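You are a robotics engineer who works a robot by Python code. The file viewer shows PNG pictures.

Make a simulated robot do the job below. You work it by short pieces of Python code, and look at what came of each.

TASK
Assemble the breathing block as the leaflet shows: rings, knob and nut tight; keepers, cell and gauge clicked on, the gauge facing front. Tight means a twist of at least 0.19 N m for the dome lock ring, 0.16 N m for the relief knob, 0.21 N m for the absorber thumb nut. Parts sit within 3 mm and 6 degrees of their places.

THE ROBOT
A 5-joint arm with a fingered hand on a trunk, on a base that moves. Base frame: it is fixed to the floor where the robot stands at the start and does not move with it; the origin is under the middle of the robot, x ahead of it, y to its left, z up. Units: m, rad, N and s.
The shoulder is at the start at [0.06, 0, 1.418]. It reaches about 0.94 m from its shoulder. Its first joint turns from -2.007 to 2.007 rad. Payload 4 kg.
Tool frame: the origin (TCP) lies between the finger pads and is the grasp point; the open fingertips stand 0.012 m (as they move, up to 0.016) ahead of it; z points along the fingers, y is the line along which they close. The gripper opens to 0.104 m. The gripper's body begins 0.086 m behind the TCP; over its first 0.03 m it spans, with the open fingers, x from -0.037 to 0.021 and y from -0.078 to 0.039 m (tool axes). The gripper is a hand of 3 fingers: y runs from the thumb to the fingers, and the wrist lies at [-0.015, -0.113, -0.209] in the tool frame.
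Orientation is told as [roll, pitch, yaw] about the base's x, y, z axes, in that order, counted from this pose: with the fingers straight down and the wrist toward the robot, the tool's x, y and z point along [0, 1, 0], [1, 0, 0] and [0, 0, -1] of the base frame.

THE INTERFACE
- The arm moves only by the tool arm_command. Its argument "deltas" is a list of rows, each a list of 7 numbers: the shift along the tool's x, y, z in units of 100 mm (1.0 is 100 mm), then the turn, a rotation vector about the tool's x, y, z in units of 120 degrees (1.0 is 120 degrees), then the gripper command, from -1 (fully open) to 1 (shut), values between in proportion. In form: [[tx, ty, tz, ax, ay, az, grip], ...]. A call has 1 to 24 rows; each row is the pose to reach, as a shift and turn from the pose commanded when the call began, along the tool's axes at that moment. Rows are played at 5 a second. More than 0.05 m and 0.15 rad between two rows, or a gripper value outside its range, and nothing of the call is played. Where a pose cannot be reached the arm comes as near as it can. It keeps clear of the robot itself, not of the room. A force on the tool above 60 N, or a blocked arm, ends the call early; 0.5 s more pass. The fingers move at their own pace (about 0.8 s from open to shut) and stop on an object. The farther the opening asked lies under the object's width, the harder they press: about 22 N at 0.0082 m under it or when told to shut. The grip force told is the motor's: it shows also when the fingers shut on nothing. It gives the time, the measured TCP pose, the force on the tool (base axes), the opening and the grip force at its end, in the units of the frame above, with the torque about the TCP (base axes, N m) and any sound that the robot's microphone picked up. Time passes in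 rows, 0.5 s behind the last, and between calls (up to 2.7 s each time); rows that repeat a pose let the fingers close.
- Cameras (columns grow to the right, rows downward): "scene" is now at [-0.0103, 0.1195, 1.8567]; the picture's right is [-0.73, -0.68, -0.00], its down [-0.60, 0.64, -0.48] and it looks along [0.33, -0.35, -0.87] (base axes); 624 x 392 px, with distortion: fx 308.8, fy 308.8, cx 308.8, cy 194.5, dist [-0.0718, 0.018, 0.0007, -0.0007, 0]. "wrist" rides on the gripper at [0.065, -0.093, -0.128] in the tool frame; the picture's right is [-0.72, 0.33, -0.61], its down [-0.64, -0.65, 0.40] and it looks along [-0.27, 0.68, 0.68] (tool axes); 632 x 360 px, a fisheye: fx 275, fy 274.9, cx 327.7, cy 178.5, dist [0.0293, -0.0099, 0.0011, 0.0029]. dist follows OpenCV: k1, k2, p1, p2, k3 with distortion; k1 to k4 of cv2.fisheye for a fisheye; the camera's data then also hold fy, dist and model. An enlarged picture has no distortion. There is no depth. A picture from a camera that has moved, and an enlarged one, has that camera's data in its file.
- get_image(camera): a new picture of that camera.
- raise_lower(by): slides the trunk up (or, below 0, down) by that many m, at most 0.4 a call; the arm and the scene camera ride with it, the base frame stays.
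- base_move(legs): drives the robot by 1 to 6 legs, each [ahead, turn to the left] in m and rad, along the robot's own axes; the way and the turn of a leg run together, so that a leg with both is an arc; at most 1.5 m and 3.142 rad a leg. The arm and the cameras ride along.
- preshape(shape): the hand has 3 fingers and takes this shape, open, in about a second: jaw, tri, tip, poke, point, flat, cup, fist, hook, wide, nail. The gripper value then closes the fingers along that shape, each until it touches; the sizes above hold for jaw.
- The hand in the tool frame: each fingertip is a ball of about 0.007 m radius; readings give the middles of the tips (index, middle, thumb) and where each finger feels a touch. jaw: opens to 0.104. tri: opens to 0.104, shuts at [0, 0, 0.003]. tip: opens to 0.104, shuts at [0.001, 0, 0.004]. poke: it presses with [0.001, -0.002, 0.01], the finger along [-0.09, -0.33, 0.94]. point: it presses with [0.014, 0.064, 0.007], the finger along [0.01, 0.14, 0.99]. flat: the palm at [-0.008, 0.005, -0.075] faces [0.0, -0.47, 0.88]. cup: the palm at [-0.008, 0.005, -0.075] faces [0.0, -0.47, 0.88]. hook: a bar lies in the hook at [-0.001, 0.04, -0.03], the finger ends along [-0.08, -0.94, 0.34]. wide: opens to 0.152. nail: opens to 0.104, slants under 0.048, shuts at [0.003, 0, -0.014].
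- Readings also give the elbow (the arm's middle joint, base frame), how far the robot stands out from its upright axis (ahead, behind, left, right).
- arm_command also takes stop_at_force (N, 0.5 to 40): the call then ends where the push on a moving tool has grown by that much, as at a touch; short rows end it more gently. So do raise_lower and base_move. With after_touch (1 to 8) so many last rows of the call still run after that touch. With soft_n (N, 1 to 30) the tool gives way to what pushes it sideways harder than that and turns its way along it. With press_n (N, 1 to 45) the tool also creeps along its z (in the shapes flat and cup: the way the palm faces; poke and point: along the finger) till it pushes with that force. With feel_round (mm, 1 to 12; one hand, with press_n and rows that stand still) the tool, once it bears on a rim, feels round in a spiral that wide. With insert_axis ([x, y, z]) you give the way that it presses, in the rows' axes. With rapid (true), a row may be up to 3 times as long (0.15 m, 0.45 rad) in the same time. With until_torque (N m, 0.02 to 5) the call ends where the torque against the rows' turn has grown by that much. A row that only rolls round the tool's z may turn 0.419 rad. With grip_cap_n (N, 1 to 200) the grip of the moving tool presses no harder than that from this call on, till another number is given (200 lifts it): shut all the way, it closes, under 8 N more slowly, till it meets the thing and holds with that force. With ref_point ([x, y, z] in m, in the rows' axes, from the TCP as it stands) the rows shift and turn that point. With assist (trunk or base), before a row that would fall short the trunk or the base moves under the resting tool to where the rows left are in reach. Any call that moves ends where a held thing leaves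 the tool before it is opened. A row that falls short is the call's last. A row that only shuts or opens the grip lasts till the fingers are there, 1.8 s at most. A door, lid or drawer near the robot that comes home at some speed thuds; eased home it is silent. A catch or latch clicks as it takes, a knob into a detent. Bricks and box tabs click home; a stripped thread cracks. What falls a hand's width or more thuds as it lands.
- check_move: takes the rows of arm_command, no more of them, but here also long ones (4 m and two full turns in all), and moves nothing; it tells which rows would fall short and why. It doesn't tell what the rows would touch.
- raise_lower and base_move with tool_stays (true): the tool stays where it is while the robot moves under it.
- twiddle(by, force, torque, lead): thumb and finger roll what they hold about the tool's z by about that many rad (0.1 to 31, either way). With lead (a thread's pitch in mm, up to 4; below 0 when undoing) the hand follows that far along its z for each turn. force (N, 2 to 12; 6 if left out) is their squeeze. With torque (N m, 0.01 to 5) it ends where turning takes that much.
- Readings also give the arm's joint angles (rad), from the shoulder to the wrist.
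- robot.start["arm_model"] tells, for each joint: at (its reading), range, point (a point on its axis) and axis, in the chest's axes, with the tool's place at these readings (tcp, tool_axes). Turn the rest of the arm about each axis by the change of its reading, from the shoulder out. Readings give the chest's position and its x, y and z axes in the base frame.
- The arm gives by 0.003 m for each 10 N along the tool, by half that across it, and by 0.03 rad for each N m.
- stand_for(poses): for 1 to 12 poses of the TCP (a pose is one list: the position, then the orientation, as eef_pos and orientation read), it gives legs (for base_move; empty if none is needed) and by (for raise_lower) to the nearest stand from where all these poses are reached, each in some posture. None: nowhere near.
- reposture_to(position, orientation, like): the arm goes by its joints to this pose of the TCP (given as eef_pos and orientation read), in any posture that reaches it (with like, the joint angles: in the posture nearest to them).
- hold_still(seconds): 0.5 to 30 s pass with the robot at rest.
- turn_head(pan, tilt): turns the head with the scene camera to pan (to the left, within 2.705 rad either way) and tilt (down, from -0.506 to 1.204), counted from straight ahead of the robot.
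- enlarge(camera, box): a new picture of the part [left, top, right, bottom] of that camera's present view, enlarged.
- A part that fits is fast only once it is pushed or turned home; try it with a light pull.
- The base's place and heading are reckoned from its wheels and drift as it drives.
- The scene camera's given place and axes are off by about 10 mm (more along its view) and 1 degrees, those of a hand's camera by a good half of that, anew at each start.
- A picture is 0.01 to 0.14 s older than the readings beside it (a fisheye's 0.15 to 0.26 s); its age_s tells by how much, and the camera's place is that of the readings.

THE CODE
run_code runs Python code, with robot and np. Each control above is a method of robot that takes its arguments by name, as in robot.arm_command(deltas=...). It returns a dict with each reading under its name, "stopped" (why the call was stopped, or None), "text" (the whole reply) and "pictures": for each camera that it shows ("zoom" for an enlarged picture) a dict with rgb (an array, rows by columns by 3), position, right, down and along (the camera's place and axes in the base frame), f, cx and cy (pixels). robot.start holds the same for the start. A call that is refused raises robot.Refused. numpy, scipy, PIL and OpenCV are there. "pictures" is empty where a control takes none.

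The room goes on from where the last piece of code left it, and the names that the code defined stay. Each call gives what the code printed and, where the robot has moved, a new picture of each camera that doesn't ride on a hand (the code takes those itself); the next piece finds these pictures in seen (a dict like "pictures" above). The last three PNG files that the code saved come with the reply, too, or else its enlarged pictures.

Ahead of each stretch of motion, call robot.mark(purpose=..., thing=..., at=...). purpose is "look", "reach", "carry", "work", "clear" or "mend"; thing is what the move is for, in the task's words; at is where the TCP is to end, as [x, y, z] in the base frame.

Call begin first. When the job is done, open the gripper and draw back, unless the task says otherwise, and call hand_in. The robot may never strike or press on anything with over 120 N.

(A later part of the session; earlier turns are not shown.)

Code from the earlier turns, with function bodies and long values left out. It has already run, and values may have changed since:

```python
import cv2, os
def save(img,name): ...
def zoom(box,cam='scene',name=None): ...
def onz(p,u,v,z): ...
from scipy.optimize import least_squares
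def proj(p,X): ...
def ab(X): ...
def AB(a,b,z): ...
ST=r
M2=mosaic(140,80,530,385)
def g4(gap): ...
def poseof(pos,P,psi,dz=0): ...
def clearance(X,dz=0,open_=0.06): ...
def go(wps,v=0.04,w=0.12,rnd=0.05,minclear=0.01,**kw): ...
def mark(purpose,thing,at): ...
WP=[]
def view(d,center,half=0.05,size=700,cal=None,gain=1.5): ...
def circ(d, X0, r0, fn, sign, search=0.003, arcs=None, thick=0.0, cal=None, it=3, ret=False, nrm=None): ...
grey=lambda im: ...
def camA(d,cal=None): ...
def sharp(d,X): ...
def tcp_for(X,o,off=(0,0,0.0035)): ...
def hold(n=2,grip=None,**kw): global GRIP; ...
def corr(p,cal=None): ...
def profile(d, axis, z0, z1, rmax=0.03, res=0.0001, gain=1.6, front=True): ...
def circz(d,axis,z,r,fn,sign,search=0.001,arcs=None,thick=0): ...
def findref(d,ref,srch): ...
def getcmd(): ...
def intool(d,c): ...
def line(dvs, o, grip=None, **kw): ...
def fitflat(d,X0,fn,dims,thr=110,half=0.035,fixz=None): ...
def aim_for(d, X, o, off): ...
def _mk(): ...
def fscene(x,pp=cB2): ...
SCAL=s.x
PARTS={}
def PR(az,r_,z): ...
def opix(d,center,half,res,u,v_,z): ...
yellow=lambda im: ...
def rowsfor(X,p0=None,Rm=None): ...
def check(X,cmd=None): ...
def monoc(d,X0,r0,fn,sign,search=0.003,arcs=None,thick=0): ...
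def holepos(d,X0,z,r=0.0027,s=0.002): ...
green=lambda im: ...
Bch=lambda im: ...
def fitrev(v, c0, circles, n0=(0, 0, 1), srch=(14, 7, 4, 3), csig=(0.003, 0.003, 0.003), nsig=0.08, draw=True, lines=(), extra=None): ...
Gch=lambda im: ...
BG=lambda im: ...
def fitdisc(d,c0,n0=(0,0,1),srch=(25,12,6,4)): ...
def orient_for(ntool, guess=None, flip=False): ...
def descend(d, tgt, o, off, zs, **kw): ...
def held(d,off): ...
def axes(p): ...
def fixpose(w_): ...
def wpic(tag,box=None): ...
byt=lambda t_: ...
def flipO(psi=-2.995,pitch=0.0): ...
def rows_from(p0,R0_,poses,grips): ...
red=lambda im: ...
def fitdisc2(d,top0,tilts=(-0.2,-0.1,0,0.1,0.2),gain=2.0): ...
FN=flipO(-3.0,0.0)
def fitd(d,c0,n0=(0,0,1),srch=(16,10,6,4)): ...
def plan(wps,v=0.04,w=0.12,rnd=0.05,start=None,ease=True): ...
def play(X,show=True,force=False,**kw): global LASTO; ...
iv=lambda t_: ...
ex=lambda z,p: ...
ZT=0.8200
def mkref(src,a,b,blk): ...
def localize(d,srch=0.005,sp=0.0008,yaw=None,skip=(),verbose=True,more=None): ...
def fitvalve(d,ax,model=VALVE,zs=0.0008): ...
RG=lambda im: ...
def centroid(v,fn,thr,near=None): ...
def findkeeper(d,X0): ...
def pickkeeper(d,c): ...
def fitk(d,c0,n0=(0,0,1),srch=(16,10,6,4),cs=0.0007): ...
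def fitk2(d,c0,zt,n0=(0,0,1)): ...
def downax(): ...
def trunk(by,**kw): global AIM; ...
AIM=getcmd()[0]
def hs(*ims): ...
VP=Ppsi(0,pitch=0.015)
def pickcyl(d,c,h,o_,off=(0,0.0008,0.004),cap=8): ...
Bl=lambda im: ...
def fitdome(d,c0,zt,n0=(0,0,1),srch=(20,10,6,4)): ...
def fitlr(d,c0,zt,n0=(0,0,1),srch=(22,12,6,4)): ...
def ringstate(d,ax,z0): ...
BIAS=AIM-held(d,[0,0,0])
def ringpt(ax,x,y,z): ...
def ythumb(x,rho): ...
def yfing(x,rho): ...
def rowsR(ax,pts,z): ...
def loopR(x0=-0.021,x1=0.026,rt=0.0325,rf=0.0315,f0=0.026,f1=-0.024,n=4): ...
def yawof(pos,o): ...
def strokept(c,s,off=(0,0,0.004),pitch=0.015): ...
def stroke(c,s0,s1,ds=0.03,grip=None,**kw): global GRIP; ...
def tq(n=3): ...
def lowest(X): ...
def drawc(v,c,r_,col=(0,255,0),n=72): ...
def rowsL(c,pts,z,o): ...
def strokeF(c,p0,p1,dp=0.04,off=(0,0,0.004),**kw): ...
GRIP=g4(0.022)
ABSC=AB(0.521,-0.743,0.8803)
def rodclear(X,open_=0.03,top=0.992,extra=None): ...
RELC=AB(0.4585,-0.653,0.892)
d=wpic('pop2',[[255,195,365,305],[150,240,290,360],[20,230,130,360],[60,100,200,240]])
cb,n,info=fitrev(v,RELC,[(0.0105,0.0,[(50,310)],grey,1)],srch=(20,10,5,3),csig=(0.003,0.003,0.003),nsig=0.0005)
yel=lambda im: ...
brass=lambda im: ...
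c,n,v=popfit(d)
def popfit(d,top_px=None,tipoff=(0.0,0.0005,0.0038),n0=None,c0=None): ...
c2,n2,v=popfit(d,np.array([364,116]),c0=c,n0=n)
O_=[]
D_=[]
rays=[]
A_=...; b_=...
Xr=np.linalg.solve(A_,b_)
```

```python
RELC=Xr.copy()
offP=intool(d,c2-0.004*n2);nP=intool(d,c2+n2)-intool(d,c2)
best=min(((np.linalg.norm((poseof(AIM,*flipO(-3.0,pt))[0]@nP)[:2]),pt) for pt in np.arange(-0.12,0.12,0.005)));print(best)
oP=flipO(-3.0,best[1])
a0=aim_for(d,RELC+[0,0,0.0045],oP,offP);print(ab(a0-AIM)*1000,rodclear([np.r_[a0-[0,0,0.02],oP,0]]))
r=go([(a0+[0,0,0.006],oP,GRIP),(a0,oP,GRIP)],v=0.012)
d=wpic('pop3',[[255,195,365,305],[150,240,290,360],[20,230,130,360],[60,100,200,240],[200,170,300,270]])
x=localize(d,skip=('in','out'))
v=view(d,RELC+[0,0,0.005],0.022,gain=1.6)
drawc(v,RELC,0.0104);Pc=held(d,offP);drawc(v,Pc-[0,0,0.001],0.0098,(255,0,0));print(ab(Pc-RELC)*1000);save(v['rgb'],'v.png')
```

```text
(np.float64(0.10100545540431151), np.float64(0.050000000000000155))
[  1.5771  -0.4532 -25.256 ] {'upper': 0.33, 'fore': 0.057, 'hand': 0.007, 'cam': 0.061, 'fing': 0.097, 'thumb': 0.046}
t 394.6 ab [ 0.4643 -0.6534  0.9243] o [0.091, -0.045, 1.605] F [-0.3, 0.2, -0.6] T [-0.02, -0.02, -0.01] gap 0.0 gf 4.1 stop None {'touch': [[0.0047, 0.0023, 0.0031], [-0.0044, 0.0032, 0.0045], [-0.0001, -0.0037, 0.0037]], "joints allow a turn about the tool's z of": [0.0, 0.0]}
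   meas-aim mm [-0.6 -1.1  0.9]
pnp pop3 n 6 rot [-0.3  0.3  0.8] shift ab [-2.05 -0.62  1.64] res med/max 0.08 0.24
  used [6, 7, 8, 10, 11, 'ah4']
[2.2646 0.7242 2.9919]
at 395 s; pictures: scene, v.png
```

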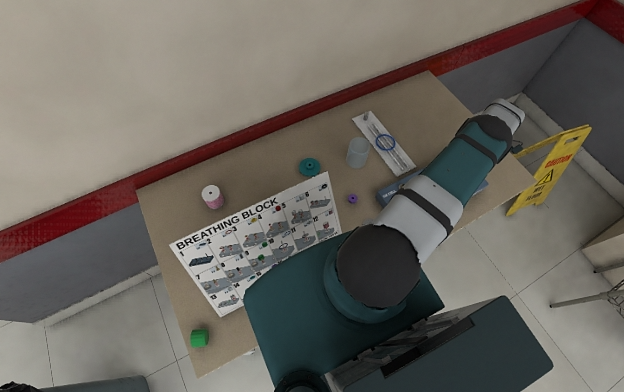

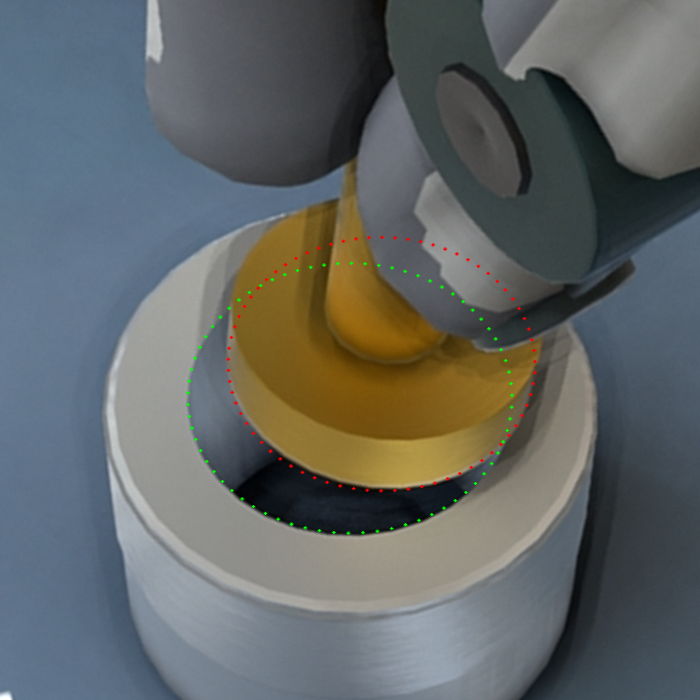

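```python
def relook(tag):
    global d
    d=wpic(tag,[[255,195,365,305],[150,240,290,360],[20,230,130,360],[60,100,200,240],[200,170,300,270]])
    x=localize(d,skip=('in','out'))
    v=view(d,RELC+[0,0,0.005],0.022,gain=1.6)
    drawc(v,RELC,0.0104);Pc=held(d,offP);drawc(v,Pc-[0,0,0.001],0.0098,(255,0,0));print(ab(Pc-RELC)*1000);save(v['rgb'],'v.png');return Pc
e=RELC-Pc;e[2]=0
r=line([e+[0,0,0.0],e+[0,0,-0.001]],oP,stop_at_force=2)
Pc=relook('pop4')
```

```text
t 395.3 ab [ 0.4626 -0.654   0.9234] o [0.09, -0.047, 1.603] F [0.6, -1.4, 0.6] T [0.03, 0.03, 0.0] gap 0.0 gf 3.9 stop None {'touch': [[0.0035, 0.0024, 0.0038], [-0.0043, 0.0031, 0.0037], [0.0, -0.0027, 0.0045]], "joints allow a turn about the tool's z of": [0.0, 0.0]}
   meas-aim mm [-0.1 -0.9  1. ]
pnp pop4 n 6 rot [-0.2  0.2  0.8] shift ab [-2.14 -0.24 -0.53] res med/max 0.06 0.24
  used [6, 7, 8, 10, 11, 'ah4']
[-0.2059  1.1899  0.5618]
at 395 s; pictures: scene, v.png
```

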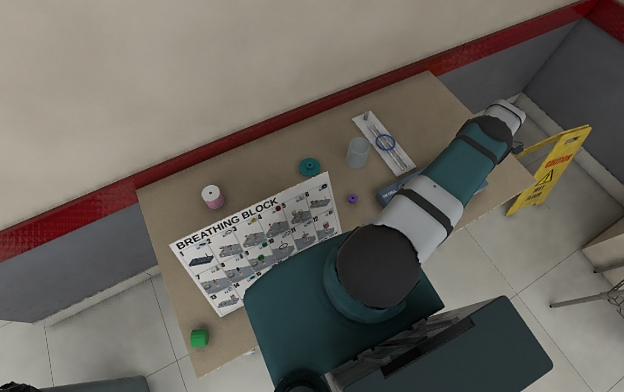

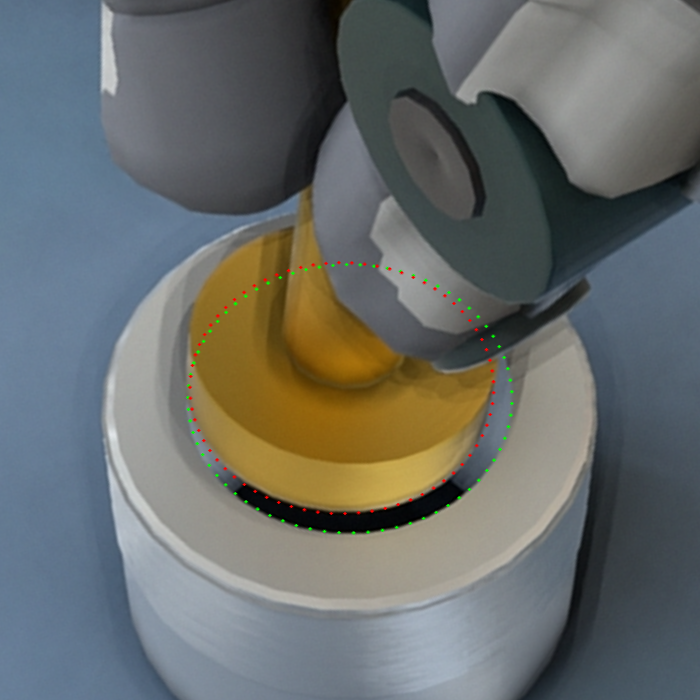

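```python
e=AB(0.0002,-0.0007,0)-AB(0,0,0)
r=line([e,e+[0,0,-0.0025],e+[0,0,-0.005]],oP,stop_at_force=2.5)
Pc=relook('pop5');print(ST['fingertips'])
```

```text
t 396.3 ab [ 0.4636 -0.6558  0.9183] o [0.09, -0.045, 1.602] F [-0.1, 0.2, 0.4] T [0.01, -0.01, 0.02] gap 0.0 gf 3.8 stop None {'touch': [[0.004, 0.0016, 0.0039], [-0.0036, 0.0035, 0.0042], [0.0001, -0.0032, 0.0031]], "joints allow a turn about the tool's z of": [0.0, 0.0]}
   meas-aim mm [ 0.7 -2.   0.9]
pnp pop5 n 6 rot [-0.3  0.2  1.2] shift ab [-2.53  0.08  0.55] res med/max 0.08 0.27
  used [6, 7, 8, 10, 11, 'ah4']
[-0.05   -0.6135 -4.2176]
[[0.0076, 0.0042, 0.0038], [-0.0073, 0.0049, 0.0038], [0.0011, -0.0087, 0.0028]]
at 396 s; pictures: scene, v.png
```

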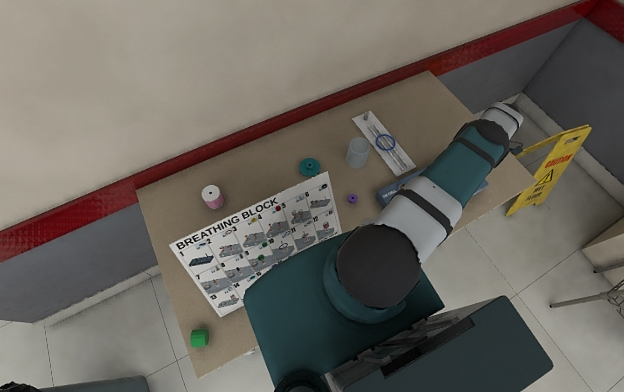

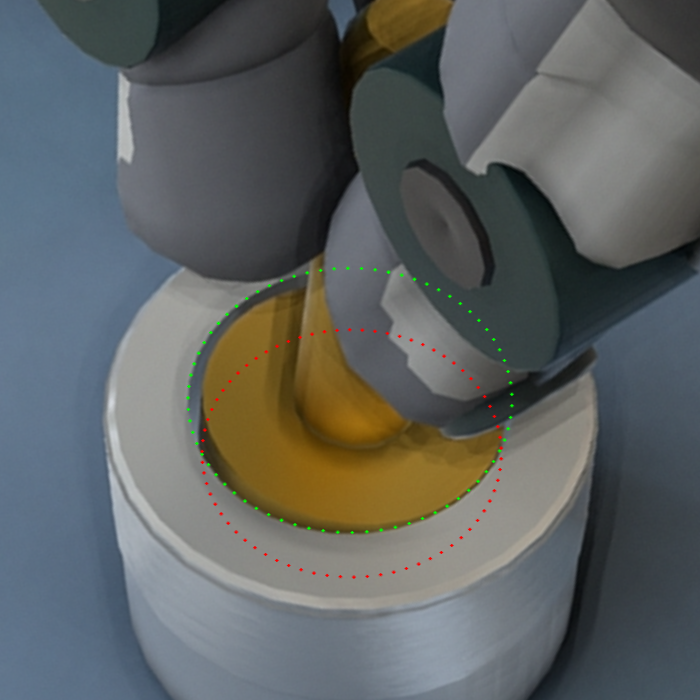

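```python
print(intool(d,np.r_[ABSC[:2],0.992]))
r=line([[0,0,-0.004],[0,0,-0.008],[0,0,-0.011],[0,0,-0.0135]],oP,stop_at_force=2.5)
print(ST.get('touch'))
Pc=relook('pop6');print(intool(d,np.r_[ABSC[:2],0.992]))
```

```text
[-0.0331 -0.0958 -0.0814]
t 397.9 ab [ 0.4627 -0.6544  0.9057] o [0.09, -0.045, 1.602] F [0.2, 0.7, 0.3] T [0.02, -0.04, 0.01] gap 0.0 gf 4.1 stop stopped in row 4: the force on the tool changed by as much as was asked; the commanded pose now lies on the row's line, as far along as the tool got {'touch': [[0.0036, 0.0022, 0.0035], [-0.0044, 0.0018, 0.0048], [0.0019, -0.0031, 0.0028]], "joints allow a turn about the tool's z of": [0.0, 0.0], 'stopped in row 4': "the force on the tool changed by as much as was asked; the commanded pose now lies on the row's line, as far along as the tool got"}
   meas-aim mm [-0.2 -0.5  1.8]
[[0.0036, 0.0022, 0.0035], [-0.0044, 0.0018, 0.0048], [0.0019, -0.0031, 0.0028]]
pnp pop6 n 5 rot [-0.1  0.2  0.8] shift ab [-3.4   1.19 -0.2 ] res med/max 0.07 0.15
  used [6, 7, 8, 10, 11]
[ -0.6534  -0.4523 -18.2834]
[-0.0327 -0.0953 -0.0955]
at 398 s; pictures: scene, v.png
```

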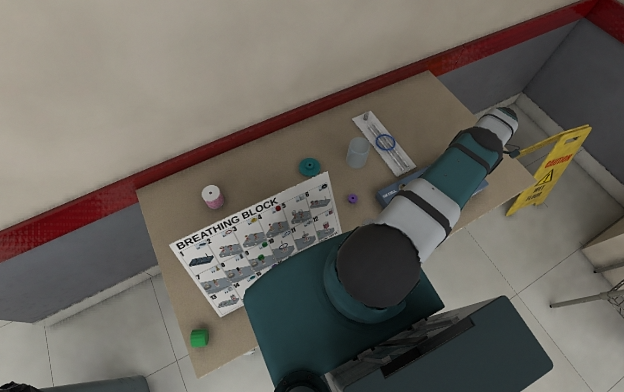

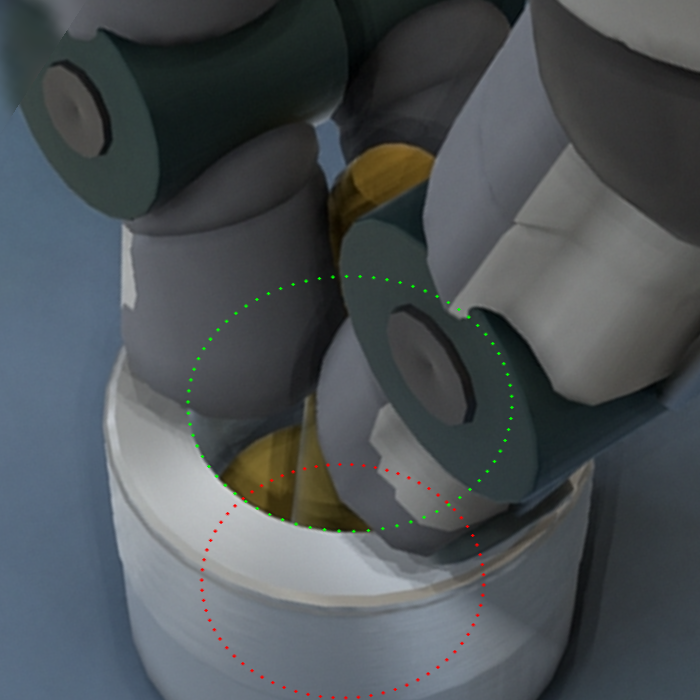

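```python
pA=AIM.copy()
mark('clear','brass poppet',pA+[0,0,0.05])
hold(1,grip=g4(0.016),grip_cap_n=200)
r=go([(pA+[0,0,0.05],oP,g4(0.03))],v=0.025)
d=wpic('pop7',[[235,195,345,305],[150,240,290,360],[20,230,130,360],[60,100,200,240]]);x=localize(d,skip=('in','out'))
v=view(d,RELC+[0,0,0.005],0.025,gain=1.6);drawc(v,RELC,0.0104);drawc(v,np.r_[RELC[:2],0.9095],0.003,(255,0,0),16)
z=zoom([340,100,420,180],'scene')
save(hs(v['rgb'],z['rgb']),'v.png')
```

```text
t 399.1 ab [ 0.4628 -0.6543  0.9055] o [0.09, -0.045, 1.601] F [-0.5, -0.2, 0.2] T [0.02, -0.03, -0.02] gap 0.0158 gf 0.1 stop None {'mean force': [-0.08, -0.02, 0.29], "joints allow a turn about the tool's z of": [0.0, 0.0]}
t 400.4 ab [ 0.4643 -0.6551  0.9532] o [0.09, -0.045, 1.602] F [0.3, 0.5, -0.4] T [-0.01, 0.0, 0.0] gap 0.0285 gf 0.1 stop None {"joints allow a turn about the tool's z of": [0.0, 0.0]}
   meas-aim mm [ 1.7 -1.  -1.5]
pnp pop7 n 8 rot [-0.7  0.2  2.3] shift ab [-2.36 -0.4  -0.63] res med/max 0.14 0.24
  used [6, 7, 8, 10, 11, 'ah0', 'ah3', 'ah4']
at 400 s; pictures: scene, v.png
```

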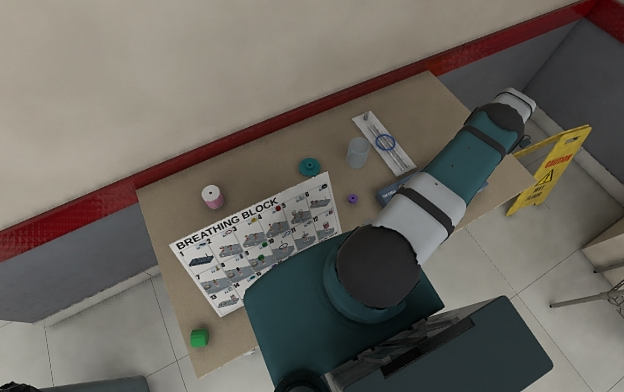

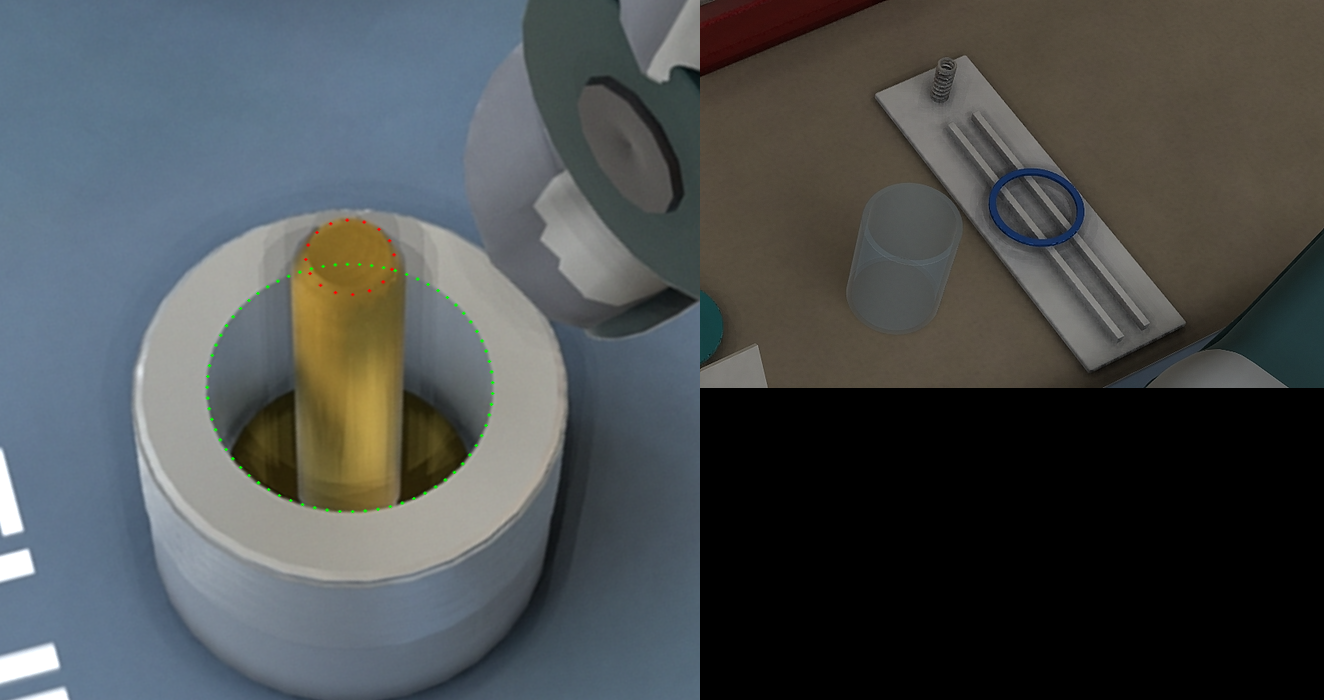

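```python
SPR=AB(0.882,-0.596,0.824)
wps=[(PR(-66,0.53,1.0),FN,GRIP),(PR(-58,0.54,1.02),(3.7,-2.7),GRIP),(PR(-48,0.60,1.02),(3.1,-1.4),GRIP),(SPR+[0,0,0.12],(2.6,-0.3),g4(0.032)),(SPR+[0,0,0.075],VP,g4(0.032))]
X=plan(wps,v=0.045,w=0.135);print(len(X),clearance(X,open_=0.03),rodclear(X),check(X));print(lowest(X))
mark('reach','spring',SPR+[0,0,0.03])
r=play(X)
d=wpic('spr0',[[235,195,345,305],[228,188,382,332]]);save(d['raw']['rgb'],'w.png')
v=view(d,SPR+[0,0,0.018],0.028,gain=1.8);save(v['rgb'],'v.png');print(ST['fingertips'])
```

```text
25 {'upper': 0.211, 'fore': 0.2, 'hand': 0.288, 'cam': 0.271, 'fing': 0.298, 'thumb': 0.348} {'upper': 0.386, 'fore': 0.123, 'hand': 0.051, 'cam': 0.095, 'fing': 0.104, 'thumb': 0.05} every row is in reach
[0.949 0.971 0.986 0.99  0.989 0.987 0.985 0.982 0.98  0.978 0.976 0.974 0.971 0.968 0.963 0.957 0.95  0.943 0.937 0.931 0.923 0.914 0.902 0.887 0.88 ]
t 406.4 ab [ 0.883  -0.5959  0.9008] o [0.0, -0.014, -0.868] F [0.1, 0.1, 0.2] T [-0.01, 0.01, -0.02] gap 0.0311 gf 0.1 stop None {"joints allow a turn about the tool's z of": [0.0, 0.0]}
   meas-aim mm [1.  0.1 1.8]
[[0.0091, 0.023, 0.0046], [-0.0088, 0.0234, 0.0038], [-0.0011, -0.0229, 0.0028]]
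at 406 s; pictures: scene, w.png, v.png
```

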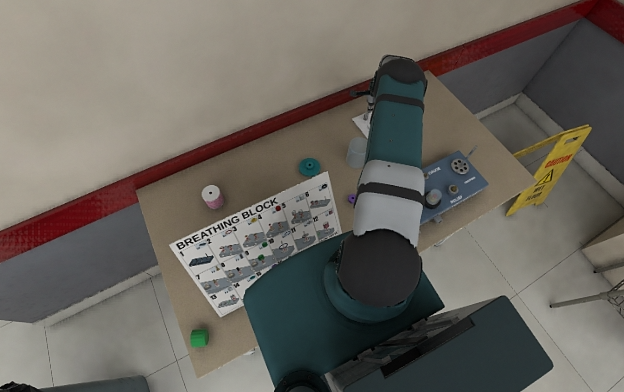

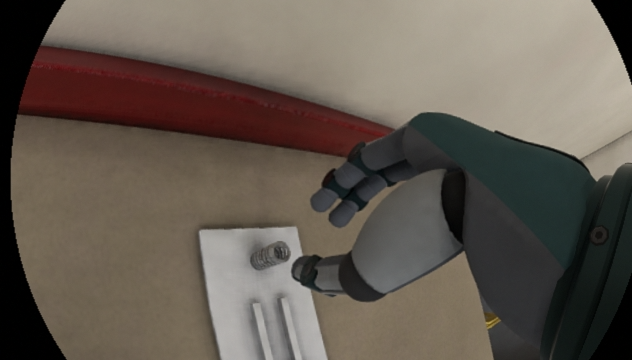

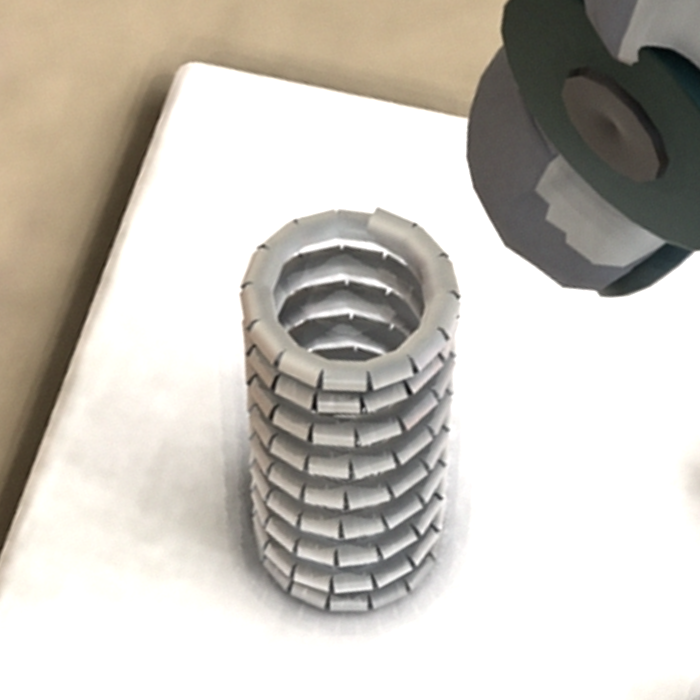

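```python
o_,_=camA(d)
def cyl(v,near,topL,topR,zb):
    N=onz(v,*near,zb);hd=(N-o_)*[1,1,0];hd/=np.linalg.norm(hd)
    def f(x):
        L=onz(v,*topL,zb+x[0]);R_=onz(v,*topR,zb+x[0]);r_=np.linalg.norm(L-R_)/2;return ((L+R_)/2-N)@hd-r_
    h=least_squares(f,[0.03]).x[0];L=onz(v,*topL,zb+h);R_=onz(v,*topR,zb+h)
    return (L+R_)/2,np.linalg.norm(L-R_)/2,h
for zb in (0.822,0.824,0.826):
    c,r_,h=cyl(v,(349,612),(242,298),(459,298),zb);print(zb,ab(c),r_,h)
print('inner',np.linalg.norm(onz(v,276,298,c[2])-onz(v,424,298,c[2]))/2)
print('tray corner',ab(onz(v,186,62,0.824)))
save(v['rgb'][:8,:8],'v.png')
```

```text
0.822 [ 0.8805 -0.5907  0.8583] 0.008001163025353576 0.036318925443448065
0.824 [ 0.8802 -0.5897  0.86  ] 0.00792246044008576 0.035961678197909575
0.826 [ 0.8799 -0.5887  0.8616] 0.00784375785367803 0.03560443097616546
inner 0.00534965973430577
tray corner [ 0.908  -0.6332  0.824 ]
at 406 s; pictures: v.png
```

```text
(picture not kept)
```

```python
c=AB(0.8802,-0.5897,0.86);offS=np.array([0.0,0.0008,0.0037])
a0=aim_for(d,np.r_[c[:2],0.852],VP,offS);a0[2]=0.8557
r=go([(a0+[0,0,0.02],VP,GRIP),(a0,VP,g4(0.026))],v=0.018)
d=wpic('spr1',[[270,185,360,275],[228,188,382,332]])
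v=view(d,np.r_[c[:2],0.845],0.028,gain=1.5);drawc(v,c,0.0079);drawc(v,np.r_[c[:2],0.824],0.0079);save(v['rgb'],'v.png');print(ST['fingertips'],intool(d,np.r_[c[:2],0.852]))
```

```text
t 407.7 ab [ 0.879  -0.5896  0.8578] o [0.002, -0.014, -0.864] F [0.6, 0.4, -0.4] T [0.03, 0.01, -0.02] gap 0.0267 gf 0.1 stop None {"joints allow a turn about the tool's z of": [0.0, 0.0]}
   meas-aim mm [-0.8  0.1  2.1]
[[0.0093, 0.0194, 0.0041], [-0.0094, 0.0203, 0.0046], [-0.0005, -0.0196, 0.0028]] [-0.0003  0.0002  0.0037]
at 408 s; pictures: scene, v.png
```

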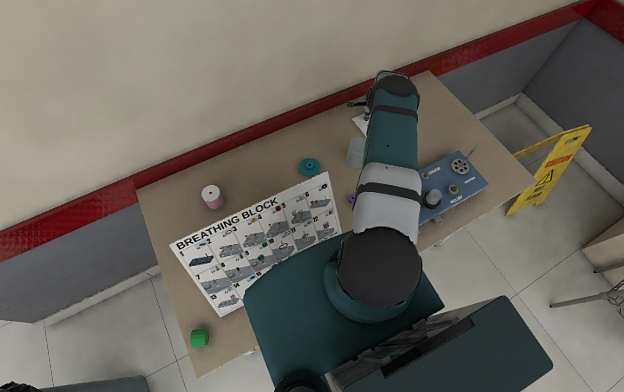

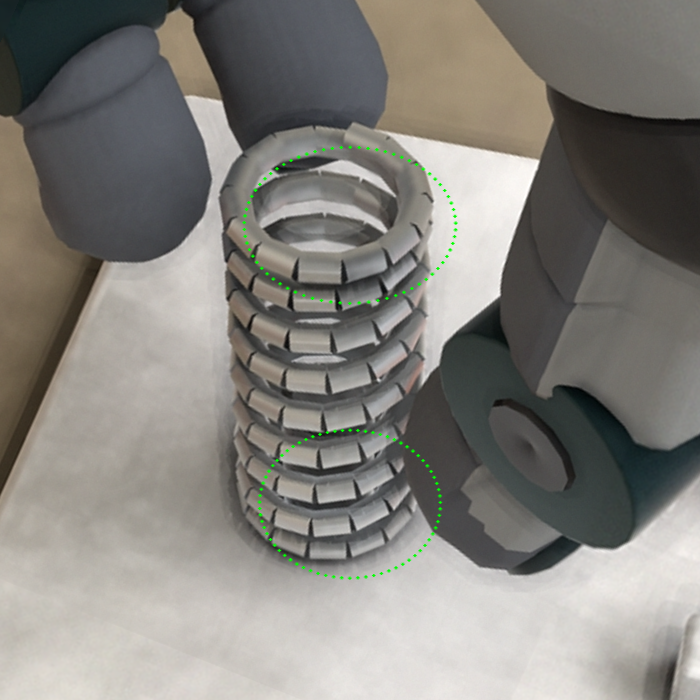

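```python
R_=poseof(AIM,*VP)[0]
line([R_@np.array([0.0007,0.0013,0])],VP,show=False)
r=hold(1,grip=1.0,grip_cap_n=4);print(ST['fingertips'])
d=wpic('spr2',[[270,185,360,275],[228,188,382,332]])
Xc=held(d,(0,0,0.012));v=view(d,Xc,0.028,gain=1.5);save(v['rgb'],'v.png')
```

```text
t 409.5 ab [ 0.8812 -0.5907  0.8559] o [0.004, -0.014, -0.864] F [-0.4, -0.1, -0.4] T [0.02, -0.02, 0.01] gap 0.0095 gf 3.1 stop None {'mean force': [0.25, 0.1, 0.24], 'touch': [[0.0055, 0.0054, 0.0045], [-0.0041, 0.0048, 0.0025], [0.0005, -0.0071, 0.0033]], "joints allow a turn about the tool's z of": [0.0, 0.0]}
[[0.0092, 0.0104, 0.0036], [-0.0082, 0.0092, 0.0029], [0.0003, -0.014, 0.0029]]
at 410 s; pictures: scene, v.png
```

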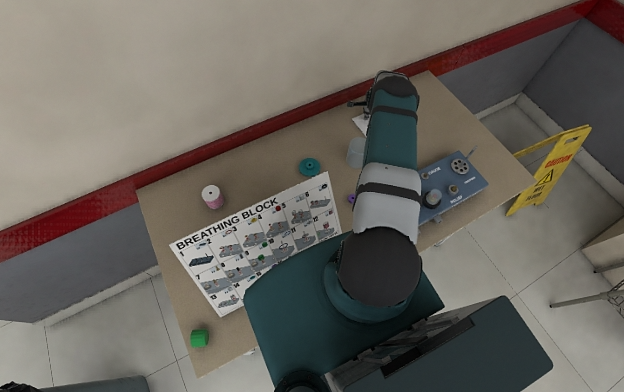

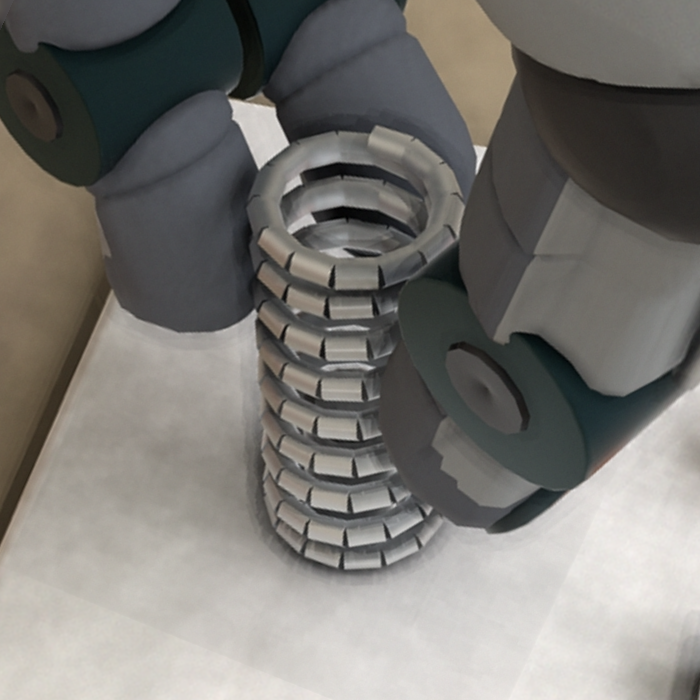

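```python
offS=np.array([0.0003,-0.0003,0.032])
tR=tcp_for(np.r_[RELC[:2],0.916],VP,offS)+BIAS
wps=[(AIM+[0,0,0.07],VP,GRIP),(tR+[0.04,0.01,0.025],VP,GRIP),(tR,VP,GRIP)]
X=plan(wps,v=0.04);print(len(X),clearance(X,open_=0.03),rodclear(X),check(X))
mark('carry','spring',tR-[0,0,0.04])
r=play(X)
ST_=[[260,190,360,290],[128,58,267,192],[263,58,402,192],[60,150,200,290],[150,240,290,360]]
d=wpic('spr3',ST_);save(d['raw']['rgb'],'w.png');x=localize(d,skip=('in','out'))
Xc=held(d,(0,0,0.026));v=view(d,Xc,0.033,gain=1.5);drawc(v,RELC,0.0104);drawc(v,np.r_[RELC[:2],0.9095],0.003,(255,0,0),16)
drawc(v,held(d,offS),0.0079,(255,255,0));drawc(v,held(d,offS)+[0,0,0.036],0.0079,(255,255,0));save(v['rgb'],'v.png');print(ab(held(d,offS)-RELC)*1000)
```

```text
14 {'upper': 0.197, 'fore': 0.185, 'hand': 0.245, 'cam': 0.233, 'fing': 0.378, 'thumb': 0.33} {'upper': 0.437, 'fore': 0.217, 'hand': 0.088, 'cam': 0.183, 'fing': 0.054, 'thumb': 0.119} every row is in reach
t 412.8 ab [ 0.4573 -0.6543  0.9488] o [-0.002, -0.012, -1.504] F [0.0, 0.3, 0.6] T [0.03, 0.03, -0.01] gap 0.0085 gf 3.8 stop None {'touch': [[0.0059, 0.0056, 0.004], [-0.0041, 0.0058, 0.0047], [-0.0005, -0.008, 0.0028]], "joints allow a turn about the tool's z of": [0.0, 0.0]}
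   meas-aim mm [-0.9  0.4  0.8]
pnp spr3 n 15 rot [ 2.2 -3.6 -0.1] shift ab [0.83 1.22 0.4 ] res med/max 0.13 0.45
  used [4, 5, 10, 11, 12, 13, 14, 15, 17, 18, 'ah0', 'ah1', 'ah2', 'ah3', 'ah4']
[ 0.7518  0.4142 24.4578]
at 413 s; pictures: scene, w.png, v.png
```

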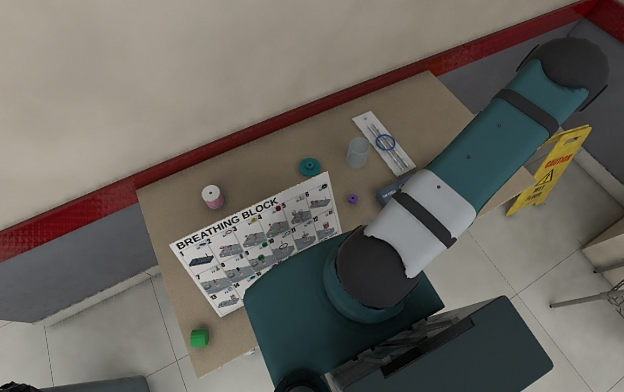

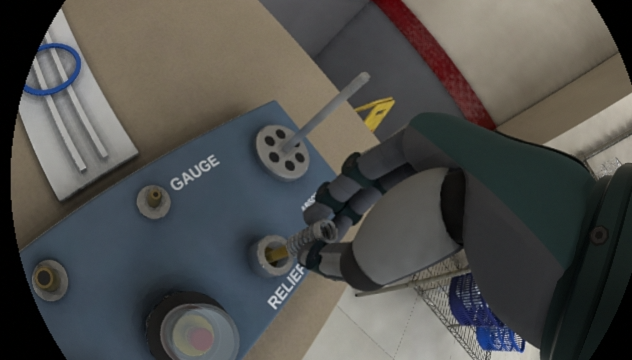

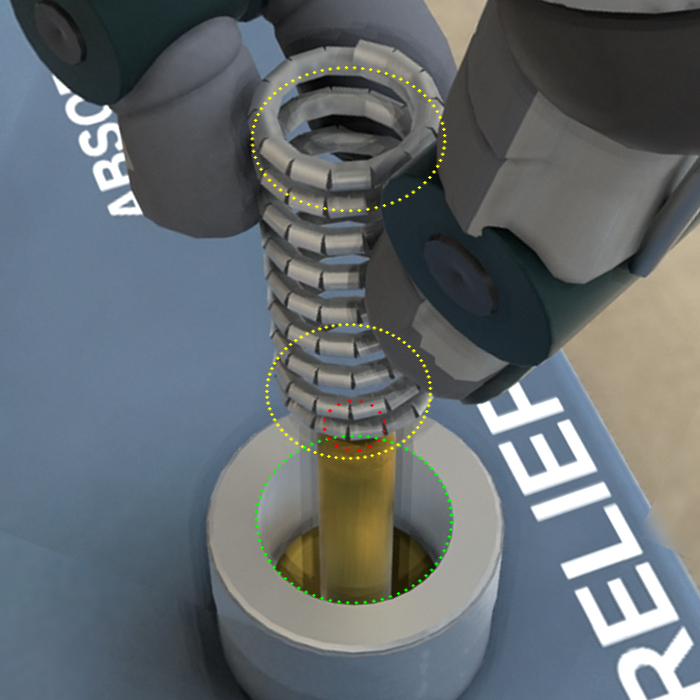

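```python
offS=np.array([0.0003,-0.0001,0.0298])
a0=aim_for(d,np.r_[RELC[:2],0.912],VP,offS);print(ab(a0-AIM)*1000)
zs=[0.942,0.936,0.930,0.922,0.914,0.909,0.9055]
r=play(np.array([np.r_[a0[:2],z_,VP,GRIP] for z_ in zs]),stop_at_force=2.5)
d=wpic('spr4',ST_);x=localize(d,skip=('in','out'))
v=view(d,RELC+[0,0,0.008],0.028,gain=1.5);drawc(v,RELC,0.0104);drawc(v,np.r_[RELC[:2],0.9115],0.0079,(255,255,0));save(v['rgb'],'v.png');print(ab(held(d,offS)-RELC)*1000)
```

```text
[-0.7676 -0.1299 -6.7909]
t 414.1 ab [ 0.4571 -0.6554  0.9396] o [-0.003, -0.018, -1.501] F [0.0, 0.0, -0.7] T [0.03, 0.01, 0.04] gap 0.0086 gf 3.8 stop stopped in row 3: the force on the tool changed by as much as was asked; the commanded pose now lies on the row's line, as far along as the tool got {'touch': [[0.0059, 0.0053, 0.0038], [-0.004, 0.0063, 0.0036], [0.0003, -0.0078, 0.0025]], "joints allow a turn about the tool's z of": [0.0, 0.0], 'stopped in row 3': "the force on the tool changed by as much as was asked; the commanded pose now lies on the row's line, as far along as the tool got"}
   meas-aim mm [-0.4 -0.5 34.1]
pnp spr4 n 15 rot [ 0.6 -1.3 -1.5] shift ab [-1.1   1.16 -1.06] res med/max 0.06 0.5
  used [4, 5, 10, 11, 12, 13, 14, 15, 17, 18, 'ah0', 'ah1', 'ah2', 'ah3', 'ah4']
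[-2.067  -2.2628 16.0027]
at 414 s; pictures: scene, v.png
```

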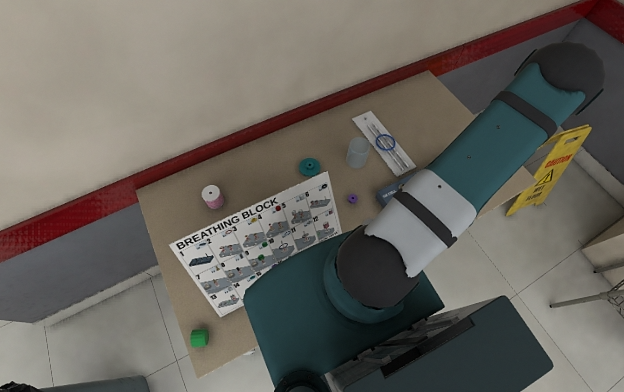

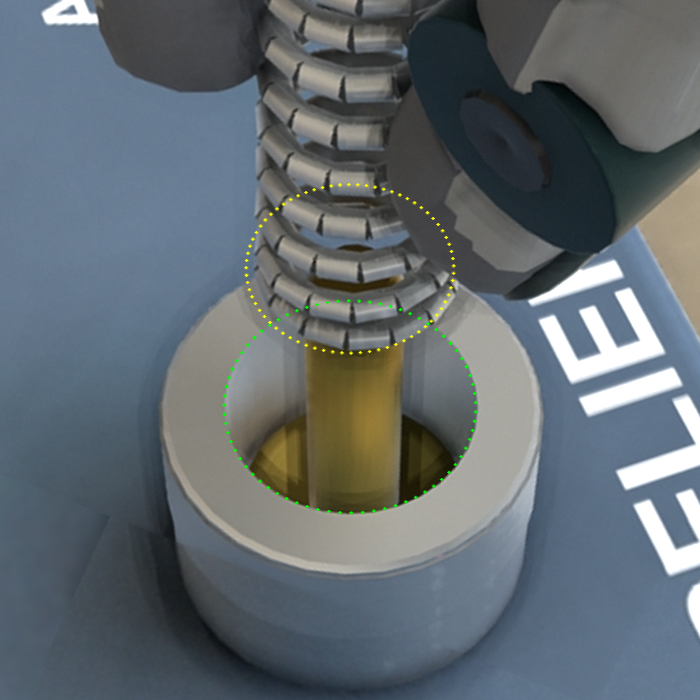

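```python
e=AB(0.0016,0.0018,0)-AB(0,0,0)
r=line([e*0.7+[0,0,0.0012],e+[0,0,0.0],e+[0,0,-0.003],e+[0,0,-0.007]],VP,stop_at_force=2.0)
d=wpic('spr5',ST_);x=localize(d,skip=('in','out'))
v=view(d,RELC+[0,0,0.018],0.033,gain=1.5);drawc(v,RELC,0.0104);drawc(v,held(d,offS),0.0079,(255,255,0));save(v['rgb'],'v.png');print(ab(held(d,offS)-RELC)*1000)
```

```text
t 415.2 ab [ 0.4586 -0.654   0.9333] o [-0.001, -0.018, -1.499] F [-0.5, 1.1, 0.3] T [0.03, 0.01, 0.01] gap 0.0086 gf 4.3 stop None {'touch': [[0.0057, 0.0055, 0.0041], [-0.0042, 0.0058, 0.0035], [0.0004, -0.0082, 0.0027]], "joints allow a turn about the tool's z of": [0.0, 0.0]}
   meas-aim mm [-0.4 -0.8  2. ]
pnp spr5 n 15 rot [ 0.7 -1.1  0.1] shift ab [-1.24  0.82  1.54] res med/max 0.04 0.43
  used [4, 5, 10, 11, 12, 13, 14, 15, 17, 18, 'ah0', 'ah1', 'ah2', 'ah3', 'ah4']
[-0.0376 -0.4823 11.9855]
at 415 s; pictures: scene, v.png
```

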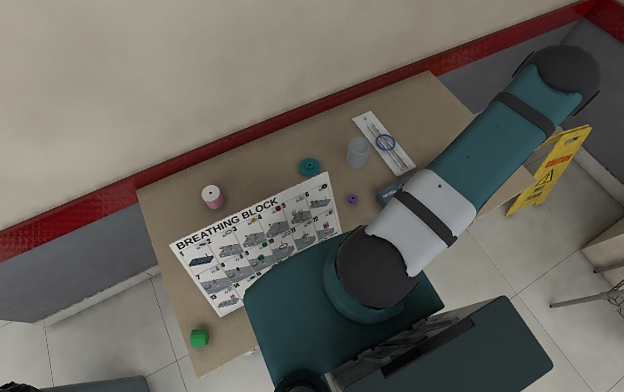

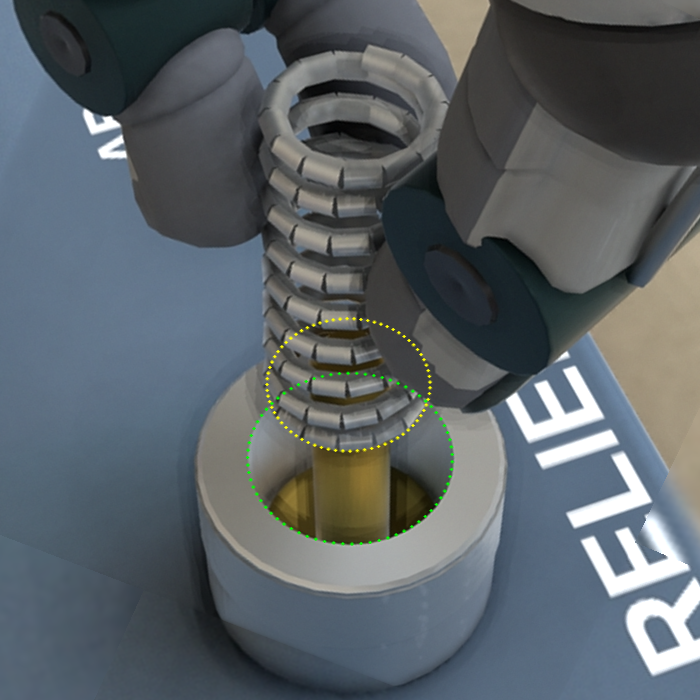

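```python
r=line([[0,0.0003,-z_] for z_ in (0.006,0.012,0.018,0.023,0.0265)],VP,stop_at_force=2.5)
if AIM[2]<0.909:
    pA=AIM.copy();mark('clear','spring',pA+[0,0,0.05])
    hold(1,grip=g4(0.026),grip_cap_n=200)
    r=go([(pA+[0,0,0.05],VP,g4(0.03))],v=0.025)
d=wpic('spr6',[[235,195,345,305]]+ST_[1:]);x=localize(d,skip=('in','out'))
v=view(d,RELC+[0,0,0.008],0.028,gain=1.5);drawc(v,RELC,0.0104);drawc(v,np.r_[RELC[:2],0.9115],0.0079,(255,255,0))
z=zoom([175,320,225,360],'scene');save(hs(v['rgb'],z['rgb']),'v.png')
```

```text
t 416.9 ab [ 0.4592 -0.6546  0.9042] o [0.0, -0.015, -1.499] F [-0.4, 0.7, 2.5] T [-0.03, -0.02, 0.01] gap 0.0094 gf 3.7 stop None {'touch': [[0.0058, 0.0051, 0.0043], [-0.0048, 0.0062, 0.0027], [0.0008, -0.0077, 0.0025]], "joints allow a turn about the tool's z of": [0.0, 0.0]}
   meas-aim mm [ 0.2 -1.7 -0.6]
t 418.0 ab [ 0.4588 -0.6548  0.9042] o [-0.002, -0.015, -1.499] F [0.7, 0.5, 0.0] T [-0.02, 0.0, -0.04] gap 0.0262 gf 0.1 stop None {'mean force': [-0.03, -0.1, 0.52], "joints allow a turn about the tool's z of": [0.0, 0.0]}
t 419.2 ab [ 0.4596 -0.6534  0.9543] o [-0.002, -0.015, -1.499] F [-0.1, -0.2, -1.0] T [-0.02, -0.02, 0.0] gap 0.0294 gf 0.1 stop None {"joints allow a turn about the tool's z of": [0.0, 0.0]}
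   meas-aim mm [ 0.6 -0.6 -0.5]
pnp spr6 n 16 rot [ 0.3 -0.8 -0.7] shift ab [ 0.5   0.87 -3.8 ] res med/max 0.07 0.29
  used [4, 5, 6, 10, 11, 12, 13, 14, 15, 17, 18, 'ah0', 'ah1', 'ah2', 'ah3', 'ah4']
at 419 s; pictures: scene, v.png
```

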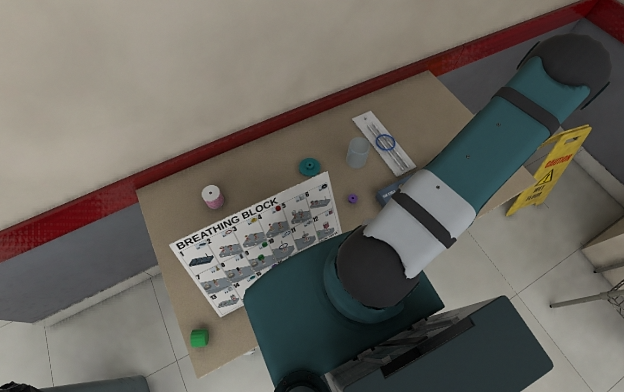

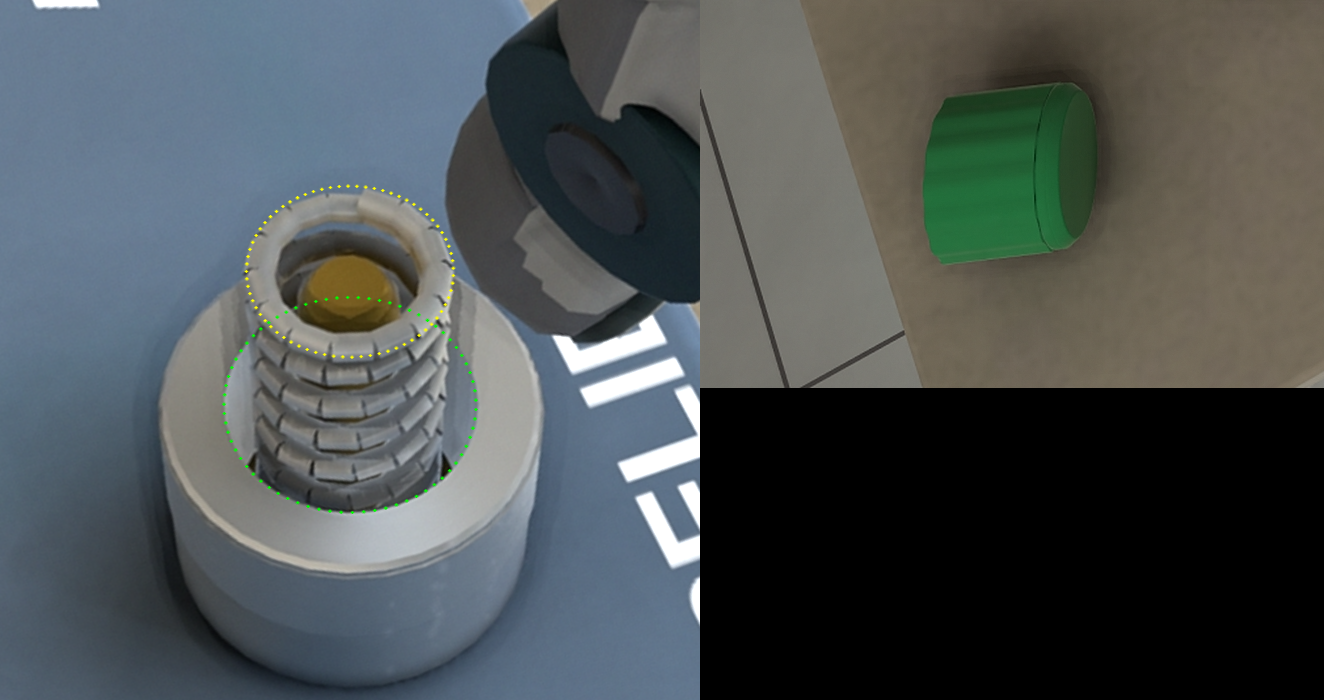

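```python
print(SCAL);print(M2 if not isinstance(M2,dict) else M2.keys());print(PARTS)
print([ (dd['tag'],ab(dd['p']).round(2)) for dd in WP if ab(dd['p'])[1]>0.05])
```

```text
[ 0.001   0.0055 -0.0076  0.0026 -0.0005  0.0114]
dict_keys(['position', 'right', 'down', 'along', 'f', 'cx', 'cy', 'age_s', 'rgb'])
{'keeper1': array([ 0.7404, -0.0177,  0.8342]), 'cart': array([ 0.8028, -0.0912,  0.8902]), 'ringB': array([ 0.7222, -0.2026,  0.8422]), 'ringA': array([ 0.8051, -0.3272,  0.8422]), 'disc2': array([ 0.6969, -0.3202,  0.8312]), 'lid': array([ 0.7147, -0.4237,  0.8402]), 'dome1': array([ 0.8359, -0.1991,  0.8202]), 'dome2': array([ 0.7843, -0.5357,  0.8202]), 'nut': array([ 0.5286, -0.4639,  0.8352]), 'leafTL': array([0.6242, 0.0581, 1.0882]), 'leafTR': array([ 0.5541, -0.354 ,  1.0882]), 'disc1': array([0.411 , 0.0748, 0.8252]), 'knob': array([0.4507, 0.1488, 0.8202]), 'keeper2': array([ 0.6415, -0.3233,  0.8342]), 'poppet': array([ 0.6889, -0.0519,  0.8242]), 'poppet_top': array([ 0.6895, -0.0493,  0.8502]), 'leafTop': array([ 0.578 , -0.2151,  1.0882]), 'gusR': array([ 0.5968, -0.2711,  0.8202]), 'gusL': array([ 0.6387, -0.024 ,  0.8202]), 'footR': array([ 0.5935, -0.3573,  0.8202])}
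[('d1h', array([0.48, 0.2 , 1.08])), ('d1l', array([0.39, 0.15, 0.85])), ('d1l2', array([0.36, 0.18, 0.85])), ('d1t', array([0.36, 0.18, 0.83])), ('d1g', array([0.36, 0.18, 0.85])), ('d1m', array([0.36, 0.18, 0.85])), ('d1p', array([0.38, 0.18, 0.83])), ('d1q', array([0.39, 0.17, 0.89])), ('d1r', array([0.39, 0.17, 0.85])), ('d1s', array([0.39, 0.18, 0.85])), ('d1u', array([0.39, 0.17, 0.83])), ('d1v', array([0.39, 0.17, 0.88])), ('k1h', array([0.73, 0.11, 0.87])), ('k1g', array([0.73, 0.12, 0.84])), ('pop0', array([0.69, 0.07, 0.89])), ('pop1', array([0.68, 0.07, 0.85]))]
at 419 s; pictures: none, as the robot has not moved
```

```python
def greenmask(im):
    im=im.astype(np.float32);return im[...,1]-0.5*(im[...,0]+im[...,2])-0.12*im[...,1]-4
def cylpts(c,u,r_,L,ch=0.003):
    # c: centre of the closed end, u: toward the open end
    e1=np.cross(u,[0,0,1.]) if abs(u[2])<0.9 else np.cross(u,[1.,0,0]);e1/=np.linalg.norm(e1);e2=np.cross(u,e1);t=np.linspace(0,2*np.pi,90,endpoint=False);C=np.cos(t)[:,None]*e1+np.sin(t)[:,None]*e2
    return np.vstack([c+C*(r_-ch),c+u*ch+C*r_,c+u*L+C*r_])
def contour(v,mask):
    m=(cv2.GaussianBlur(mask,(0,0),1.2)>0).astype(np.uint8);cs,_=cv2.findContours(m,cv2.RETR_EXTERNAL,cv2.CHAIN_APPROX_NONE);return max(cs,key=cv2.contourArea)[:,0,:].astype(float)
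def hulld(v,P3,pts):
    h=cv2.convexHull(proj(v,P3).astype(np.float32));return np.array([cv2.pointPolygonTest(h,(float(x),float(y)),True) for x,y in pts])
z=corr(zoom([175,320,225,360],'scene'),SCAL);pts=contour(z,greenmask(z['rgb']))[::6]
def kn(x): return AB(x[0],x[1],ZT+x[3]),AB(np.cos(x[2]),np.sin(x[2]),0)-AB(0,0,0)
s=least_squares(lambda x:hulld(z,cylpts(*kn(x),x[3],x[4]),pts),[0.41,0.22,1.05,0.021,0.036],diff_step=1e-3,x_scale=[1e-3,1e-3,0.05,1e-3,1e-3],loss='soft_l1')
print(s.x,np.degrees(s.x[2]),np.abs(s.fun).mean());KN0=s.x
im=z['rgb'].copy()
for p_ in proj(z,cylpts(*kn(s.x),s.x[3],s.x[4])): cv2.circle(im,(int(p_[0]),int(p_[1])),1,(255,0,255),-1)
dd=byt('d1v');vv=view(dd,AB(0.42,0.235,0.84),0.05)
for p_ in proj(vv,cylpts(*kn(s.x),s.x[3],s.x[4])): cv2.circle(vv['rgb'],(int(p_[0]),int(p_[1])),1,(255,0,255),-1)
save(hs(im,vv['rgb']),'v.png')
```

```text
[0.4186 0.2169 1.1979 0.0228 0.0377] 68.63417652742939 0.49768267973735875
at 419 s; pictures: v.png
```

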